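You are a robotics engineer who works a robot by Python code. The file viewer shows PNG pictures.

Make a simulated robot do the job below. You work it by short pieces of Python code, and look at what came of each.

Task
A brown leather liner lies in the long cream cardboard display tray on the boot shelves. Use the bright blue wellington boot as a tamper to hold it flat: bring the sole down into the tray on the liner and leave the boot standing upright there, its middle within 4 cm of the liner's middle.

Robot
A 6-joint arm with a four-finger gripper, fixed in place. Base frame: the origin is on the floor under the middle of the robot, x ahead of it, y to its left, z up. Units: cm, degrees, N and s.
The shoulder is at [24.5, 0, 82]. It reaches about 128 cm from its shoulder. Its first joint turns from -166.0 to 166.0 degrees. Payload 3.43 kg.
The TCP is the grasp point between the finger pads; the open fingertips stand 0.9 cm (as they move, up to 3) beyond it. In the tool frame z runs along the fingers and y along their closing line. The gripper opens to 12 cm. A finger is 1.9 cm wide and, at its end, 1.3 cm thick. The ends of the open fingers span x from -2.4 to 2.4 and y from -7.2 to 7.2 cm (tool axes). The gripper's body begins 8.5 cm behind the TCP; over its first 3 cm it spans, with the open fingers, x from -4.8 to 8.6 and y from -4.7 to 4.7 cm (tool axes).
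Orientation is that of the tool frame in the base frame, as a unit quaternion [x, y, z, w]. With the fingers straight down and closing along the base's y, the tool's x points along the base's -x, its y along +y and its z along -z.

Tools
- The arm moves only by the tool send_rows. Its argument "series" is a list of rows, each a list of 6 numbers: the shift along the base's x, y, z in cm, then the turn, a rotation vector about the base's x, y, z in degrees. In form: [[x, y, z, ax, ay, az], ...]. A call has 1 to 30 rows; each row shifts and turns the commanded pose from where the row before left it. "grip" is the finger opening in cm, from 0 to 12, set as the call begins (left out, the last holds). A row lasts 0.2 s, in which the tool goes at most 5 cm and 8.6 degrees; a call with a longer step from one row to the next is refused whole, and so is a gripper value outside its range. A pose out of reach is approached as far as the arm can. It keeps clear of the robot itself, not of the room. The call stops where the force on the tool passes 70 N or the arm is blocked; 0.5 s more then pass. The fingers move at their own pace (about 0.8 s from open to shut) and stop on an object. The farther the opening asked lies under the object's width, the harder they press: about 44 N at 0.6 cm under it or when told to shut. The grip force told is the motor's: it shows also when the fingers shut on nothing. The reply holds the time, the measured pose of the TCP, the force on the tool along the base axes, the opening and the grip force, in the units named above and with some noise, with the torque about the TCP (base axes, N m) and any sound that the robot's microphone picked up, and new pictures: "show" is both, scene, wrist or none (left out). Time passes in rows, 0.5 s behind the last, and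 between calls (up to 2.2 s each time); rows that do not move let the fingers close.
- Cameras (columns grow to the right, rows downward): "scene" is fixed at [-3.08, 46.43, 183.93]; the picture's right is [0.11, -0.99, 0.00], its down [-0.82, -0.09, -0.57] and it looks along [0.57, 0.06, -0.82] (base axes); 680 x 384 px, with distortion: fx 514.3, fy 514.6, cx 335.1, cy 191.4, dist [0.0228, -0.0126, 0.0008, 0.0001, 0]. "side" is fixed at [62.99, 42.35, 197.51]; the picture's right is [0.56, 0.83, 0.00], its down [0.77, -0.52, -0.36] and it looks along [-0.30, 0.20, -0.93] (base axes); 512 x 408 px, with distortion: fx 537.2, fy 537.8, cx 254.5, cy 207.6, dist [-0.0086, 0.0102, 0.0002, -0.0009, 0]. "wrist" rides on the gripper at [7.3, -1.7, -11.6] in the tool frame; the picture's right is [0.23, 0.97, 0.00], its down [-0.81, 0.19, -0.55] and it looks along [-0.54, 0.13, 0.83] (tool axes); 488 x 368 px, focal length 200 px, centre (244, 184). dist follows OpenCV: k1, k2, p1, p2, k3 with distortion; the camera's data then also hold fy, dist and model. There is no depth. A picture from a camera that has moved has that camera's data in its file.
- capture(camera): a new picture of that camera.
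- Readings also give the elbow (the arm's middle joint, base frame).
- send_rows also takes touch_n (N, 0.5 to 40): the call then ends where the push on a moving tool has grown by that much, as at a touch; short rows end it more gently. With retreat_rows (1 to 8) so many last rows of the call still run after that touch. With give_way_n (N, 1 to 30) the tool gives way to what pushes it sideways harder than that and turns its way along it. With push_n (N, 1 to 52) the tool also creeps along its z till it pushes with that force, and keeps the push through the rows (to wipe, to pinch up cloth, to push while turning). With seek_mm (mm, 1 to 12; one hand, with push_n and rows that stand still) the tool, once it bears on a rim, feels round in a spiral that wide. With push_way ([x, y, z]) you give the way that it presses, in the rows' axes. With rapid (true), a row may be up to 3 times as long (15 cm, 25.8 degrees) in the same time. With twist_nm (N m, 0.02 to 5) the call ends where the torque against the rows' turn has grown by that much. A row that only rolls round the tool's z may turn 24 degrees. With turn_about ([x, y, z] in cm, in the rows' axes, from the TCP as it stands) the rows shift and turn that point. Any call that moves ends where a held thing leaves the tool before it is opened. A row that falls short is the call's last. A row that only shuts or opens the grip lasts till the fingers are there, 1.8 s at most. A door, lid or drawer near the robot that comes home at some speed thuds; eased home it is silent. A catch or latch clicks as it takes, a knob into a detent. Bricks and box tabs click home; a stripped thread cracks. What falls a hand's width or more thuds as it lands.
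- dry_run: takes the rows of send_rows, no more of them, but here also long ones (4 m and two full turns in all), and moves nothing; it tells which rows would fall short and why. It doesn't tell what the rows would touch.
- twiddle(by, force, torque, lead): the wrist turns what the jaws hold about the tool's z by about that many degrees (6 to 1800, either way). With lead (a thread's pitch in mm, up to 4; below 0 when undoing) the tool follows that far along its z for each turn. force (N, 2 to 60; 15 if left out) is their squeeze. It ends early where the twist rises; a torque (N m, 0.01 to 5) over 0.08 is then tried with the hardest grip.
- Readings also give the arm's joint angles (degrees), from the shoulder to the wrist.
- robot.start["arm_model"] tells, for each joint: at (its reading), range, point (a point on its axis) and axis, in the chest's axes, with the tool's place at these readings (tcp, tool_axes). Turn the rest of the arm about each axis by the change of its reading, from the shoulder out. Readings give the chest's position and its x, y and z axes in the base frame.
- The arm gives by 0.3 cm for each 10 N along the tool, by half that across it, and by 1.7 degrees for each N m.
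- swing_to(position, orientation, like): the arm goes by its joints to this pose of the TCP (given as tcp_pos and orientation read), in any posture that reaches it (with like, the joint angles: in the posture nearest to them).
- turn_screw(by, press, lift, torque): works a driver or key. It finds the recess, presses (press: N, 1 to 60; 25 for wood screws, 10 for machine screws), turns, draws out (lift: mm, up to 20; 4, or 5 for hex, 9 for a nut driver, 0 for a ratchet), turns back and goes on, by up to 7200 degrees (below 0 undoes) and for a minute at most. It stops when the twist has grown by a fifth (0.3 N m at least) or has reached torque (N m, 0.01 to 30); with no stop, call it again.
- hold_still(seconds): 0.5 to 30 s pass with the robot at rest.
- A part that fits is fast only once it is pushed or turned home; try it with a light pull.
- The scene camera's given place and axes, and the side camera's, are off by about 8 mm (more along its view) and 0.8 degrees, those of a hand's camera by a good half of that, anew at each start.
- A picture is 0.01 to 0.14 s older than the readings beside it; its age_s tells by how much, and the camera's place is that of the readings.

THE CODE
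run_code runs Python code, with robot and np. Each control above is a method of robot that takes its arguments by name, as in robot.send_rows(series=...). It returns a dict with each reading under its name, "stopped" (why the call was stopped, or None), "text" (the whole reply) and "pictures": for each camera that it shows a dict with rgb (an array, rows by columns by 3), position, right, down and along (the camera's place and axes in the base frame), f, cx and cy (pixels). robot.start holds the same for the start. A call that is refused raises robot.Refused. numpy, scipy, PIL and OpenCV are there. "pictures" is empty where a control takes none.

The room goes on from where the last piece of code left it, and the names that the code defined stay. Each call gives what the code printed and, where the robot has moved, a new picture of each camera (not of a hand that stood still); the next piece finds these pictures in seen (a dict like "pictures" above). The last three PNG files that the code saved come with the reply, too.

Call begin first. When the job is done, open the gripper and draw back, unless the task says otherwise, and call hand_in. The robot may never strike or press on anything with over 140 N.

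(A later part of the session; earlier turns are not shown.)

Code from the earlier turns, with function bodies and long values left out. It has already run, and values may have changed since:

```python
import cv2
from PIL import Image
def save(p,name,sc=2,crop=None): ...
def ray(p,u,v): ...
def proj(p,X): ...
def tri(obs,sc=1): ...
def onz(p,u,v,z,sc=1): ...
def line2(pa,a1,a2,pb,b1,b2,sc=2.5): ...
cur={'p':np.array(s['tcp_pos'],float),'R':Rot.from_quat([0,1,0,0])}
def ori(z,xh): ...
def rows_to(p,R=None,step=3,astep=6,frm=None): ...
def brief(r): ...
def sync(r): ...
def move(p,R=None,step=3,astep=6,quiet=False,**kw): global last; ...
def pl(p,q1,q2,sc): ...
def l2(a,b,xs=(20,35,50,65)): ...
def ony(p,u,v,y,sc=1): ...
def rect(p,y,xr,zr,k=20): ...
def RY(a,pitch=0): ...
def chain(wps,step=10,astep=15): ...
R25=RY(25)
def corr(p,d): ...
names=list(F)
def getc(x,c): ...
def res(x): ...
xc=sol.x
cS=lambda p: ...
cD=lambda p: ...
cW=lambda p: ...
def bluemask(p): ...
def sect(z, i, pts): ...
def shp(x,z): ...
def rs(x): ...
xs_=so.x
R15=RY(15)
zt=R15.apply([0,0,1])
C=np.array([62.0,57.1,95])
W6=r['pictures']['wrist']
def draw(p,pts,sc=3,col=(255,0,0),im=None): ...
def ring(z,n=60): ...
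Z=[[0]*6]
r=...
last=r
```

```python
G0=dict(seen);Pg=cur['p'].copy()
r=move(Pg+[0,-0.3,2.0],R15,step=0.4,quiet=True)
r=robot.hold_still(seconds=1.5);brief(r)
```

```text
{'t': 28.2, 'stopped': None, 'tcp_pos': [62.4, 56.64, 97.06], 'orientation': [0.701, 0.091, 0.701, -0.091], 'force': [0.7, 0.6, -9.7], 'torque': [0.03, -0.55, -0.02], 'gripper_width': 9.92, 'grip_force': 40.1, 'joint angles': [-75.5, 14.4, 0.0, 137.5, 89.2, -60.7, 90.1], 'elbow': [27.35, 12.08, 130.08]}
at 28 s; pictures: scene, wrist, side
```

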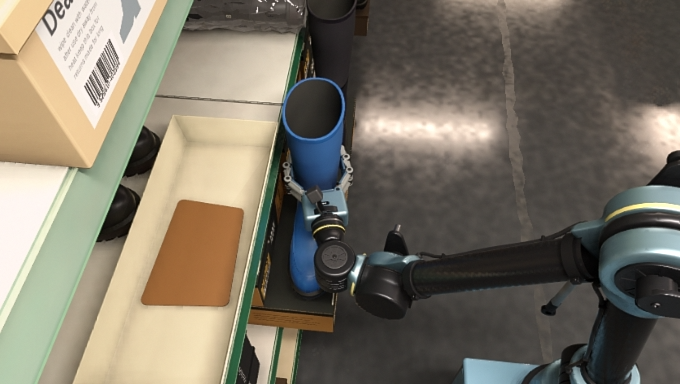

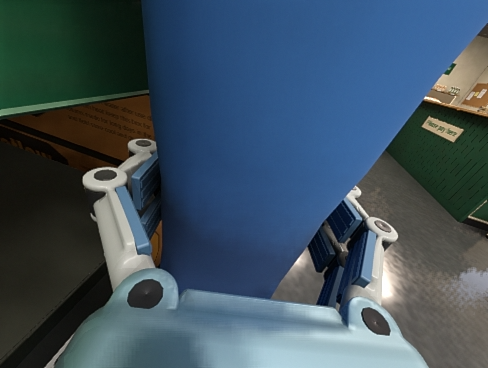

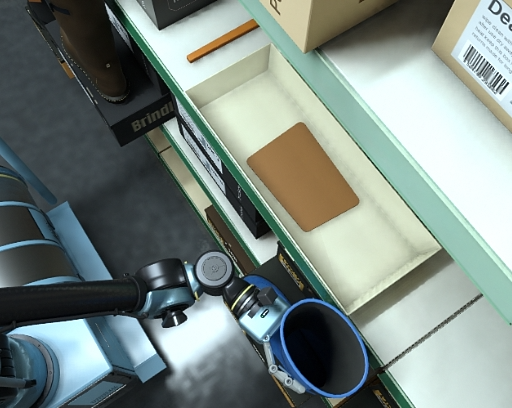

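```python
r=move([62.4,50.5,97.6],R15,step=1,quiet=True);brief(r)
r=move([60,50.5,120],R15,step=1.5,quiet=True);brief(r)
r=move([50,50.5,133.9],R15,step=1.5,quiet=True);brief(r)
```

```text
{'t': 30.0, 'stopped': None, 'tcp_pos': [62.4, 50.21, 97.63], 'orientation': [0.702, 0.093, 0.701, -0.091], 'force': [0.4, -0.7, -10.0], 'torque': [-0.01, -0.54, 0.01], 'gripper_width': 9.92, 'grip_force': 40.3, 'joint angles': [-73.4, 7.6, 0.0, 138.5, 89.2, -58.5, 90.1], 'elbow': [26.33, 6.41, 131.5]}
{'t': 33.6, 'stopped': None, 'tcp_pos': [60.03, 50.44, 120.19], 'orientation': [0.703, 0.092, 0.7, -0.09], 'force': [0.7, 0.7, -9.9], 'torque': [0.03, -0.62, 0.0], 'gripper_width': 9.92, 'grip_force': 40.2, 'joint angles': [-76.8, -8.7, 0.0, 103.7, 89.3, -62.0, 90.1], 'elbow': [22.34, -7.39, 131.38]}
{'t': 37.3, 'stopped': None, 'tcp_pos': [49.93, 50.58, 134.14], 'orientation': [0.701, 0.091, 0.701, -0.091], 'force': [0.9, 0.3, -9.8], 'torque': [0.05, -0.59, -0.01], 'gripper_width': 9.92, 'grip_force': 39.9, 'joint angles': [-89.8, -11.3, 0.0, 85.2, 89.3, -75.0, 89.9], 'elbow': [24.59, -9.67, 131.18]}
at 37 s; pictures: scene, wrist, side
```

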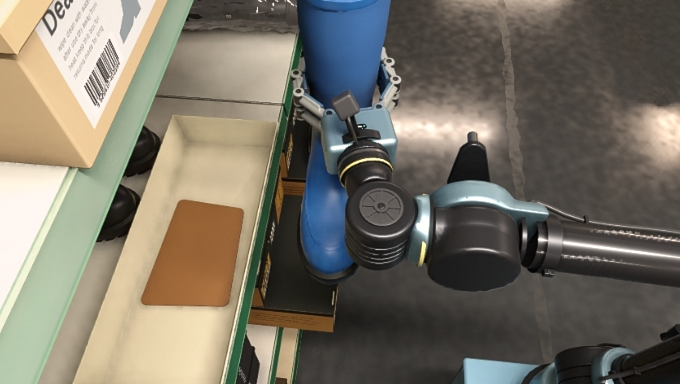

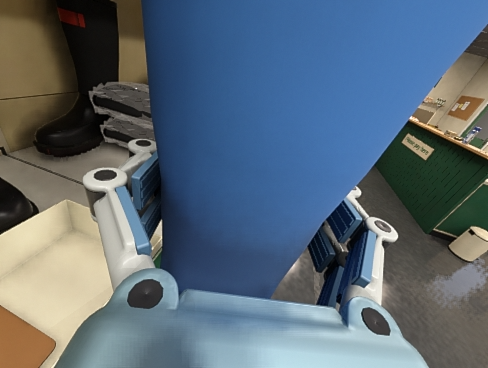

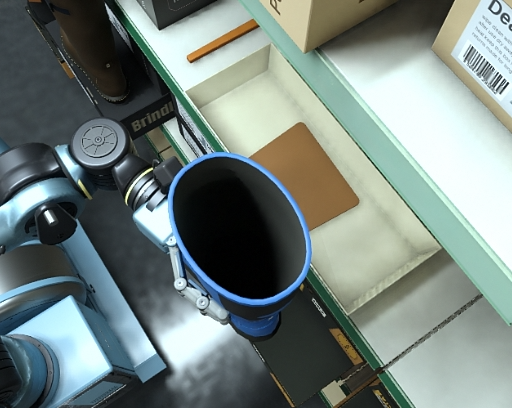

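```python
def bootpts(tcp):
    d=np.array(tcp)-np.array([62.45,57.1,95.1])
    t=np.linspace(0,2*np.pi,70)
    rim=np.c_[62.04+7.86*np.cos(t),57.1+5.64*np.sin(t),np.full(70,112.)]
    toe=np.array([[39.1,56.8,78.5],[40.4,60,78.5],[47.4,62.1,78.5],[48.3,52.2,78.5],[40.7,53.5,78.5]])
    heel=np.c_[63.8+4.4*np.cos(t[:35]-np.pi/2),57+4.2*np.sin(t[:35]-np.pi/2),np.full(35,75.5)]
    return np.vstack([rim,toe,heel])+d
B=bootpts(last['tcp_pos'])
Image.fromarray(draw(cD(seen['side']),B,sc=3)).save('a.png')
Image.fromarray(draw(cS(seen['scene']),B,sc=2.5)).save('b.png')
print(robot.dry_run(series=chain([([42.3,50.5,133.9],R15),([42.3,73.3,133.9],R15),([42.3,73.3,125],R15),([31,70.3,126],R15),([33,48,130],R15)],step=4))['text'])
```

```text
every row is in reach
at 37 s; pictures: scene, wrist, side, a.png, b.png
```

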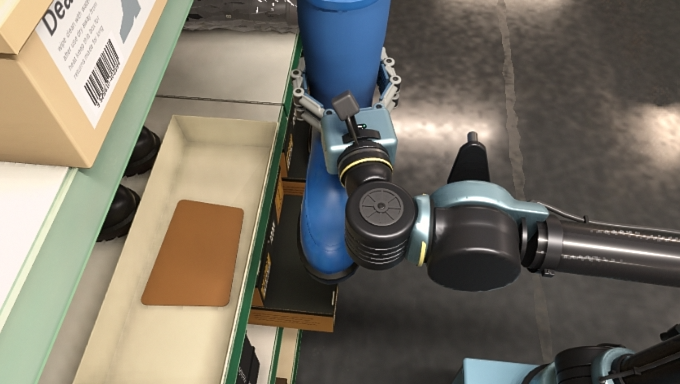

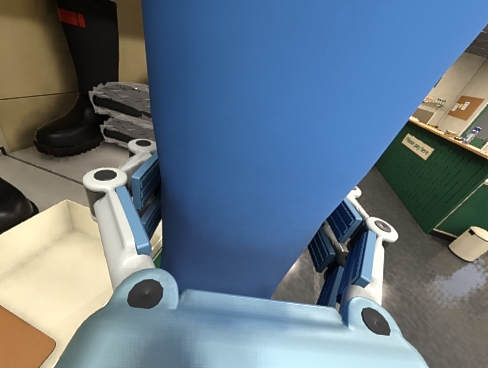

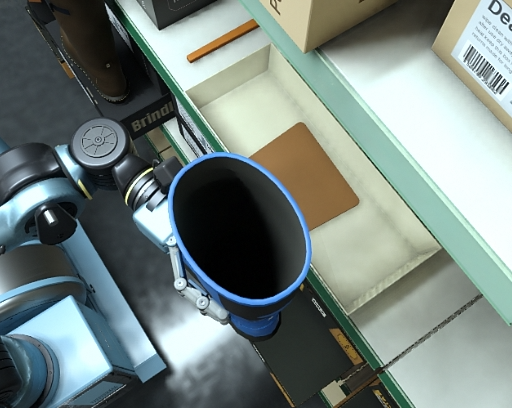

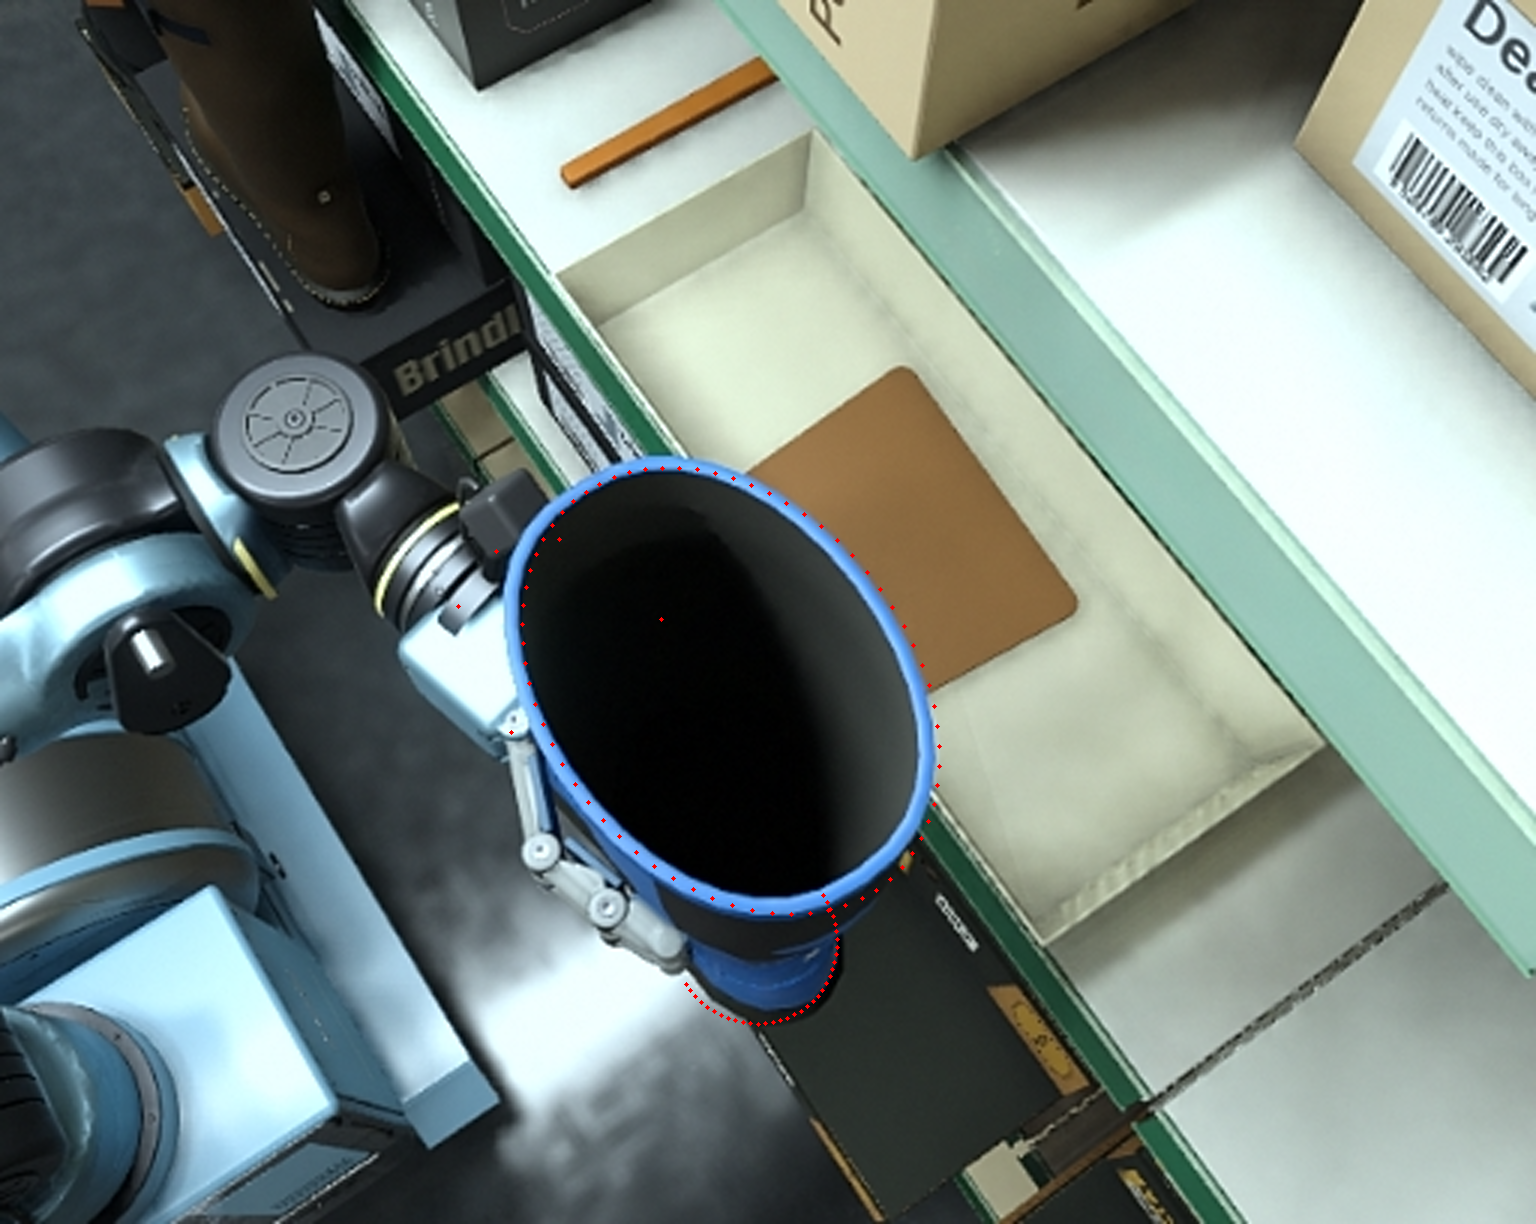

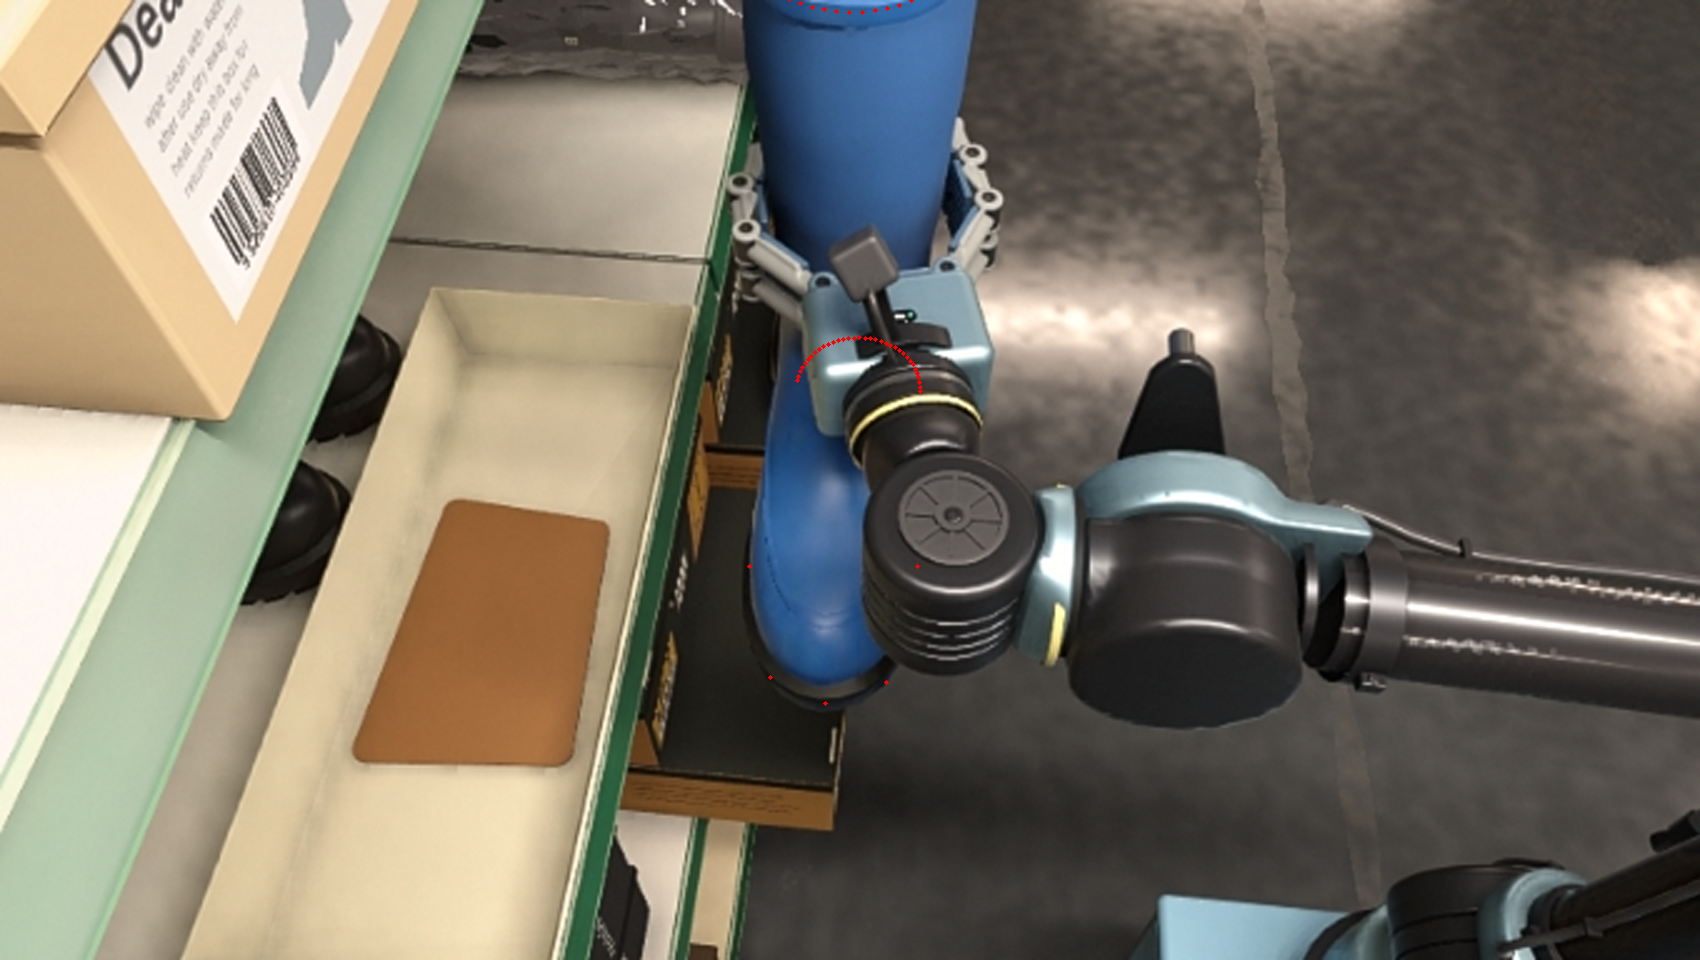

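```python
r=move([42.3,55,133.8],R15,step=1.2,quiet=True);brief(r)
r=move([42.3,63,133.8],R15,step=0.5,quiet=True,touch_n=3);brief(r)
```

```text
{'t': 40.0, 'stopped': None, 'tcp_pos': [42.29, 54.83, 133.91], 'orientation': [0.701, 0.093, 0.701, -0.092], 'force': [0.1, 0.1, -10.3], 'torque': [-0.02, -0.56, 0.01], 'gripper_width': 9.92, 'grip_force': 39.7, 'joint angles': [-98.8, -5.8, 0.0, 86.6, 89.3, -83.9, 89.8], 'elbow': [25.21, -5.13, 131.48]}
{'t': 43.7, 'stopped': None, 'tcp_pos': [42.25, 62.86, 133.94], 'orientation': [0.702, 0.091, 0.701, -0.09], 'force': [-0.3, -0.2, -10.0], 'torque': [0.01, -0.58, -0.02], 'gripper_width': 9.87, 'grip_force': 39.8, 'joint angles': [-97.5, 3.4, 0.0, 86.7, 89.3, -82.7, 89.8], 'elbow': [23.61, 2.81, 131.87]}
at 44 s; pictures: scene, wrist, side
```

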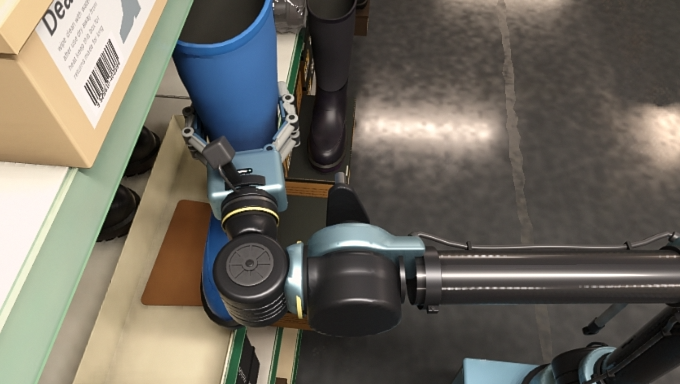

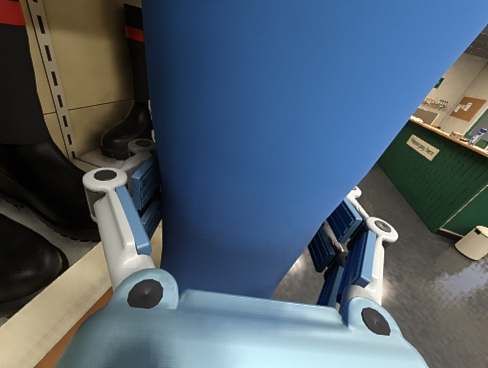

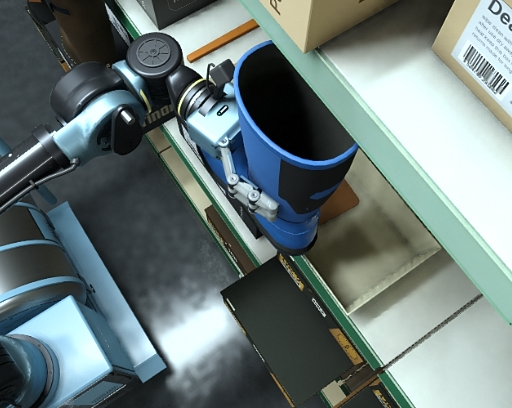

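```python
r=move([42.3,73.4,133.8],R15,step=0.5,quiet=True,touch_n=3);brief(r)
save(r['pictures'].get('scene',robot.capture(camera='scene')['pictures']['scene']),'a.png',2.5)
```

```text
{'t': 48.3, 'stopped': None, 'tcp_pos': [42.25, 73.41, 133.75], 'orientation': [0.702, 0.09, 0.701, -0.09], 'force': [0.9, 0.2, -10.1], 'torque': [0.06, -0.6, -0.04], 'gripper_width': 9.87, 'grip_force': 40.7, 'joint angles': [-96.4, 15.9, 0.0, 84.5, 89.3, -81.6, 89.9], 'elbow': [23.15, 13.98, 129.81]}
at 48 s; pictures: scene, wrist, side, a.png
```

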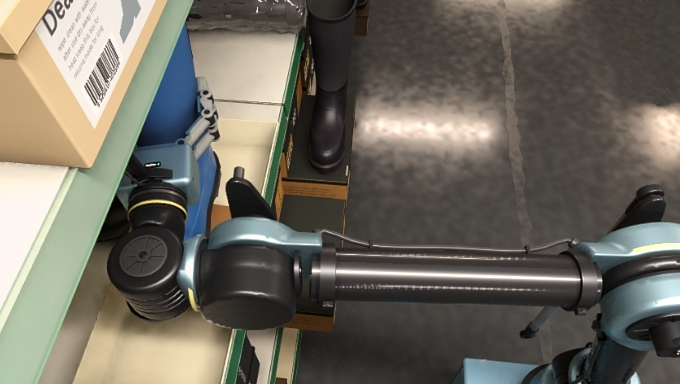

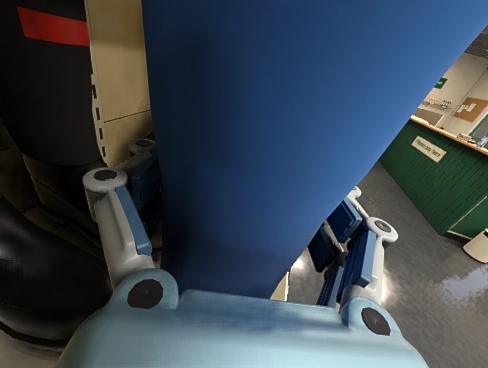

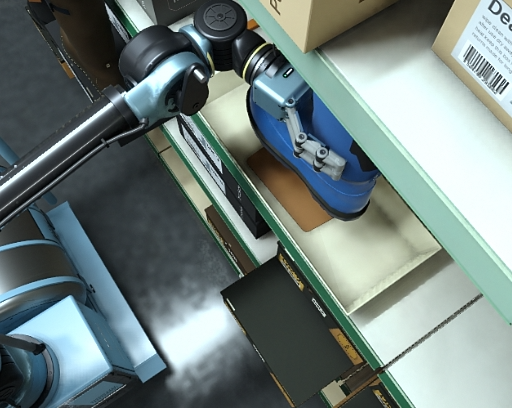

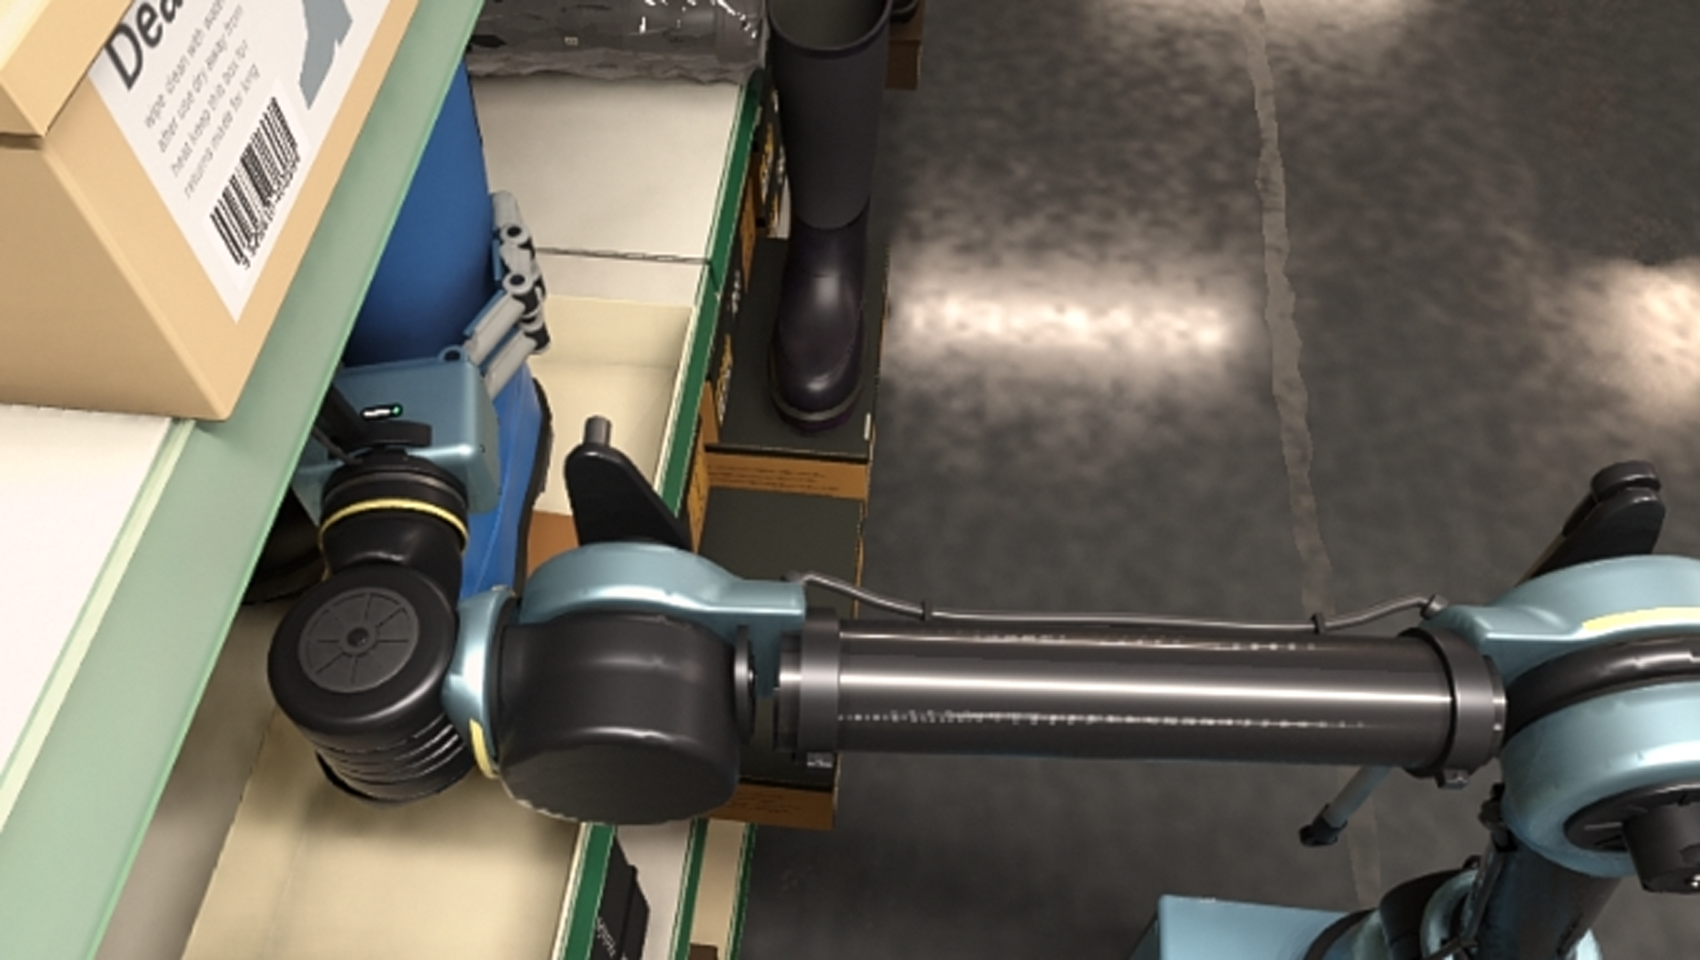

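```python
r=move([42.3,73.4,128.3],R15,step=0.5,quiet=True,touch_n=4);brief(r)
if not r['stopped']:
    r=move([42.3,73.4,125.0],R15,step=0.15,quiet=True,touch_n=8);brief(r)
r=robot.hold_still(seconds=1);brief(r)
```

```text
{'t': 51.2, 'stopped': None, 'tcp_pos': [42.27, 73.35, 128.39], 'orientation': [0.701, 0.092, 0.701, -0.091], 'force': [0.1, 1.3, -9.9], 'torque': [0.01, -0.58, 0.0], 'gripper_width': 9.87, 'grip_force': 40.3, 'joint angles': [-96.3, 15.6, 0.0, 91.6, 89.3, -81.5, 89.8], 'elbow': [22.89, 13.4, 130.1]}
t: 55.3
tcp_pos: [42.29, 73.3, 126.32]
orientation: [0.703, 0.091, 0.7, -0.09]
force: [1.1, 0.9, -8.9]
torque: [-0.02, -0.45, 0.01]
gripper_width: 9.91
grip_force: 40.1
joint angles: [-96.3, 15.6, 0.0, 94.2, 89.5, -81.5, 89.8]
elbow: [22.89, 13.4, 130.1]
joints allow a turn about the tool's z of: [80.0, -260.0]
chest position: [25.57, 0.03, 81.65]
chest axes: [[0.9999, 0.0, -0.0133], [0.0, 1.0, -0.0003], [0.0133, 0.0003, 0.9999]]
stopped in row 18: the force on the tool changed by as much as was asked; the commanded pose now lies on the row's line, as far along as the tool got
{'t': 55.3, 'stopped': "stopped in row 18: the force on the tool changed by as much as was asked; the commanded pose now lies on the row's line, as far along as the tool got", 'tcp_pos': [42.29, 73.3, 126.32], 'orientation': [0.703, 0.091, 0.7, -0.09], 'force': [1.1, 0.9, -8.9], 'torque': [-0.02, -0.45, 0.01], 'gripper_width': 9.91, 'grip_force': 40.1, 'joint angles': [-96.3, 15.6, 0.0, 94.2, 89.5, -81.5, 89.8], 'elbow': [22.89, 13.4, 130.1]}
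{'t': 56.3, 'stopped': None, 'tcp_pos': [42.28, 73.3, 126.32], 'orientation': [0.703, 0.092, 0.7, -0.09], 'force': [-0.3, -0.5, -9.7], 'torque': [-0.03, -0.48, 0.01], 'gripper_width': 9.91, 'grip_force': 40.0, 'joint angles': [-96.3, 15.6, 0.0, 94.2, 89.5, -81.5, 89.8], 'elbow': [22.89, 13.4, 130.1]}
at 56 s; pictures: scene, wrist, side
```

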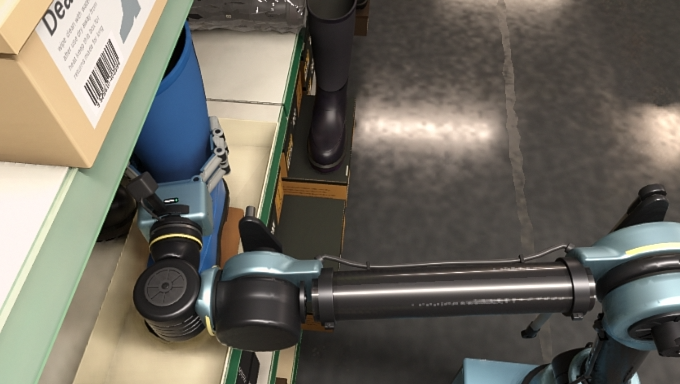

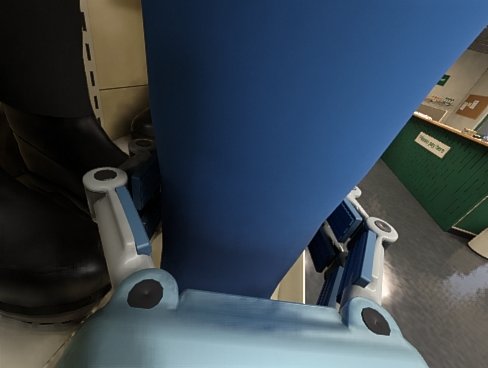

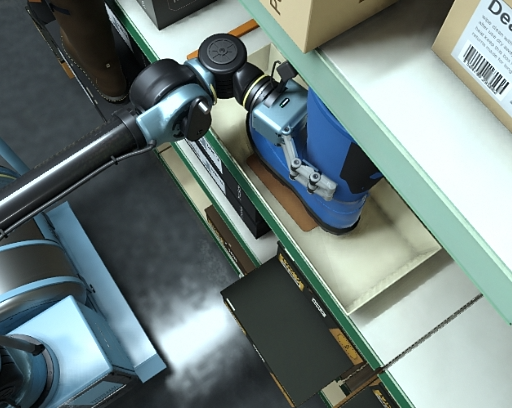

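```python
for i in range(10):
    r=robot.send_rows(series=[[0,0,-0.1,0,0,0]]+Z*3)
    print(r['tcp_pos'],r['force'],r['torque'],r['stopped'])
    if r['force'][2]>4 or r['stopped']: break
last=r;sync(r);cur['R']=R15
```

```text
[42.31, 73.4, 126.38] [0.9, 0.2, -7.1] [-0.03, -0.35, 0.02] None
[42.29, 73.4, 126.37] [1.5, 1.3, -3.1] [-0.1, -0.37, -0.03] None
[42.28, 73.4, 126.35] [1.2, 1.2, 0.5] [-0.07, -0.28, -0.18] None
[42.27, 73.38, 126.34] [1.7, 1.1, 6.0] [-0.18, -0.33, 0.24] None
at 60 s; pictures: scene, wrist, side
```

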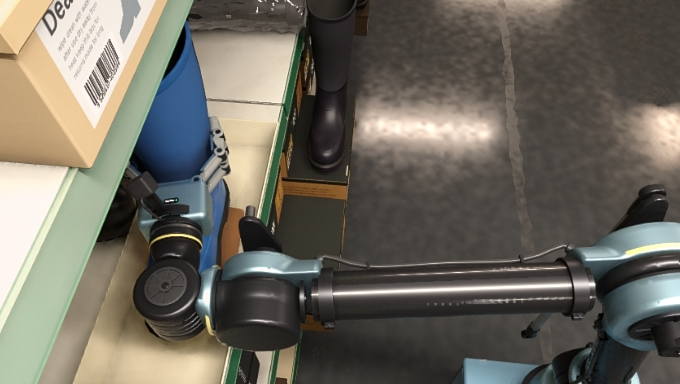

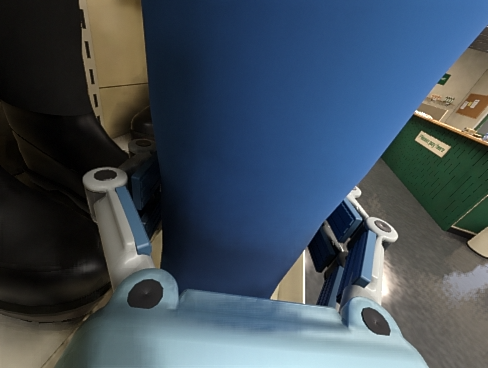

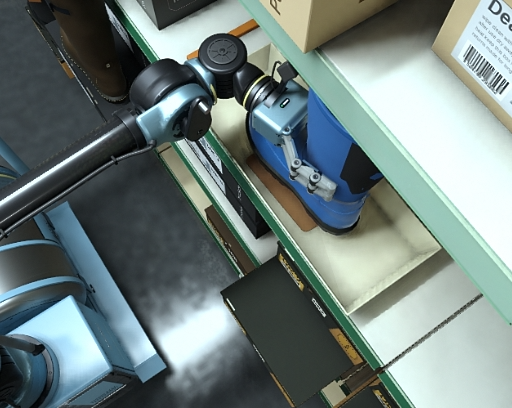

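```python
r=robot.send_rows(series=[[0,0,0.1,0,0,0]]+Z*3);brief(r)
for g in (10.4,12):
    r=robot.send_rows(series=Z*4,grip=g);brief(r)
last=r;sync(r);cur['R']=R15
```

```text
{'t': 60.8, 'stopped': None, 'tcp_pos': [42.25, 73.27, 126.29], 'orientation': [0.705, 0.093, 0.698, -0.088], 'force': [2.0, -0.6, 3.4], 'torque': [0.14, -0.34, -0.5], 'gripper_width': 9.91, 'grip_force': 39.8, 'joint angles': [-96.3, 15.7, 0.0, 94.1, 89.9, -81.5, 89.5], 'elbow': [22.75, 13.34, 129.66]}
{'t': 63.0, 'stopped': None, 'tcp_pos': [42.24, 73.27, 126.22], 'orientation': [0.705, 0.094, 0.697, -0.089], 'force': [0.2, -0.1, 0.6], 'torque': [-0.03, 0.04, 0.0], 'gripper_width': 10.36, 'grip_force': 0.1, 'joint angles': [-96.3, 15.6, 0.0, 94.0, 90.0, -81.5, 89.5], 'elbow': [22.98, 13.07, 130.2]}
{'t': 64.2, 'stopped': None, 'tcp_pos': [42.28, 73.25, 126.25], 'orientation': [0.706, 0.093, 0.697, -0.089], 'force': [-0.2, -0.1, 0.0], 'torque': [0.01, 0.03, -0.01], 'gripper_width': 11.96, 'grip_force': 0.0, 'joint angles': [-96.3, 15.6, 0.0, 94.0, 90.1, -81.4, 89.5], 'elbow': [22.98, 13.07, 130.2]}
at 64 s; pictures: scene, wrist, side
```

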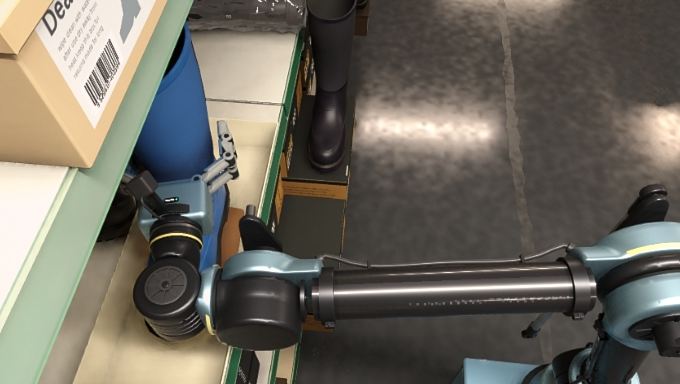

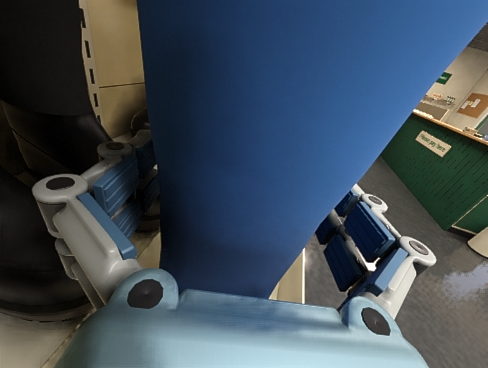

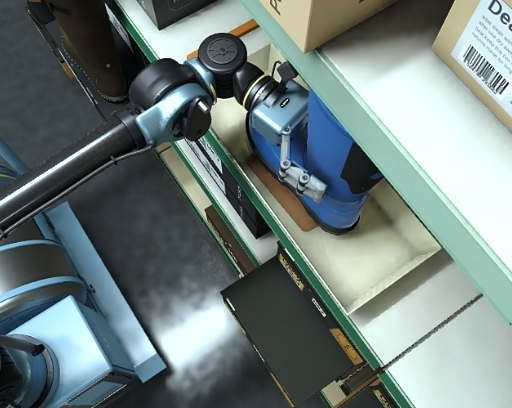

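```python
r=move(cur['p']-11*zt+[0,0,0.4],R15,step=0.6,quiet=True,touch_n=4);brief(r)
```

```text
{'t': 69.0, 'stopped': None, 'tcp_pos': [31.63, 70.59, 126.47], 'orientation': [0.704, 0.094, 0.699, -0.088], 'force': [0.5, -0.3, -0.7], 'torque': [0.0, 0.03, 0.01], 'gripper_width': 11.96, 'grip_force': 0.7, 'joint angles': [-105.6, 14.8, 0.0, 94.4, 89.6, -90.8, 89.5], 'elbow': [21.19, 12.19, 130.01]}
at 69 s; pictures: scene, wrist, side
```

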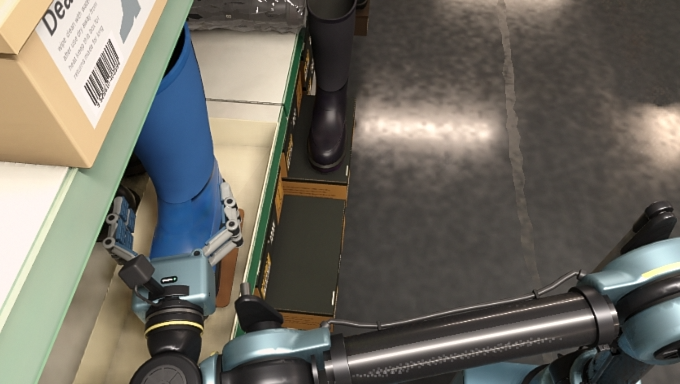

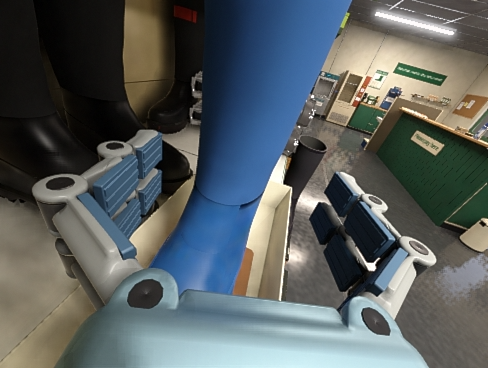

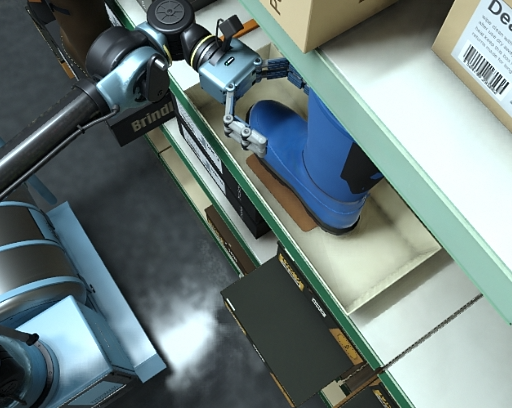

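```python
r=move([31.4,56,127.5],R15,step=0.8,quiet=True,touch_n=5);brief(r)
if not r['stopped']:
    r=move([33,46,129],R15,step=2,quiet=True);brief(r)
    r=move([50,38,132],R25,step=2,quiet=True);brief(r)
```

```text
{'t': 75.2, 'stopped': None, 'tcp_pos': [31.4, 55.97, 127.21], 'orientation': [0.703, 0.093, 0.699, -0.089], 'force': [0.0, 0.3, -0.4], 'torque': [-0.01, 0.0, 0.04], 'gripper_width': 11.96, 'grip_force': 0.0, 'joint angles': [-110.1, -1.1, 0.0, 95.7, 89.6, -95.2, 89.5], 'elbow': [24.61, -1.01, 132.01]}
{'t': 76.8, 'stopped': None, 'tcp_pos': [33.1, 45.9, 128.84], 'orientation': [0.703, 0.093, 0.699, -0.089], 'force': [0.2, -1.1, 0.3], 'torque': [0.0, 0.02, 0.07], 'gripper_width': 11.96, 'grip_force': 0.1, 'joint angles': [-112.7, -12.8, 0.0, 91.9, 89.7, -97.7, 89.5], 'elbow': [28.78, -10.23, 130.61]}
{'t': 80.1, 'stopped': None, 'tcp_pos': [50.22, 37.89, 131.76], 'orientation': [0.692, 0.153, 0.689, -0.152], 'force': [0.1, -0.7, -0.3], 'torque': [-0.01, -0.01, 0.08], 'gripper_width': 11.96, 'grip_force': 0.0, 'joint angles': [-86.2, -31.1, 0.0, 80.1, 89.5, -61.2, 89.9], 'elbow': [22.63, -25.82, 124.64]}
at 80 s; pictures: scene, wrist, side
```

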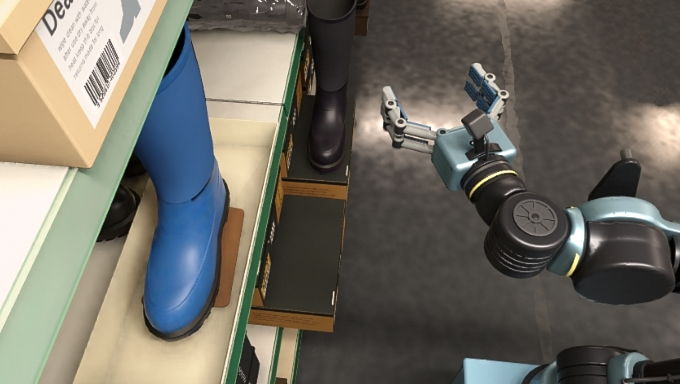

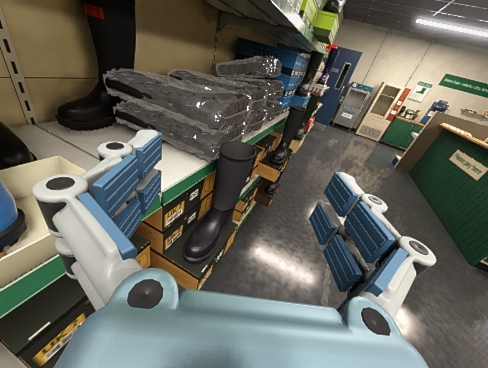

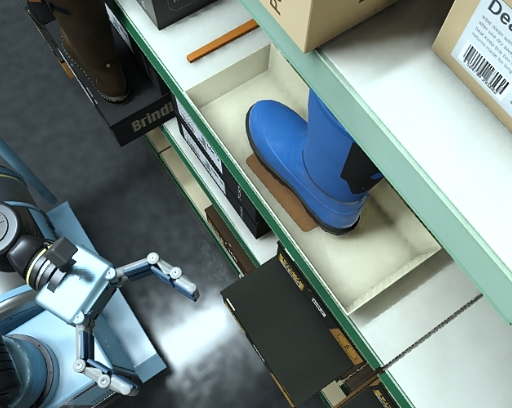

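```python
L=np.array([xc[18+3*names.index(n):21+3*names.index(n)] for n in ('l1','l2','l3','l4')]);Lm=L.mean(0);print('liner middle',Lm)
Lp=np.vstack([np.linspace(L[i],L[(i+1)%4],20) for i in range(4)])
B=bootpts([42.28,73.3,126.3])
for k,c,n,sc in (('side',cD,'a.png',3),('scene',cS,'b.png',2.5),('wrist',cW,'c.png',3)):
    p=c(seen[k]);im=draw(p,B,sc=sc);im=draw(p,Lp,sc=sc,col=(0,255,0),im=im);Image.fromarray(im).save(n)
```

```text
liner middle [ 34.84245321  73.26004866 106.55943127]
at 80 s; pictures: a.png, b.png, c.png
```

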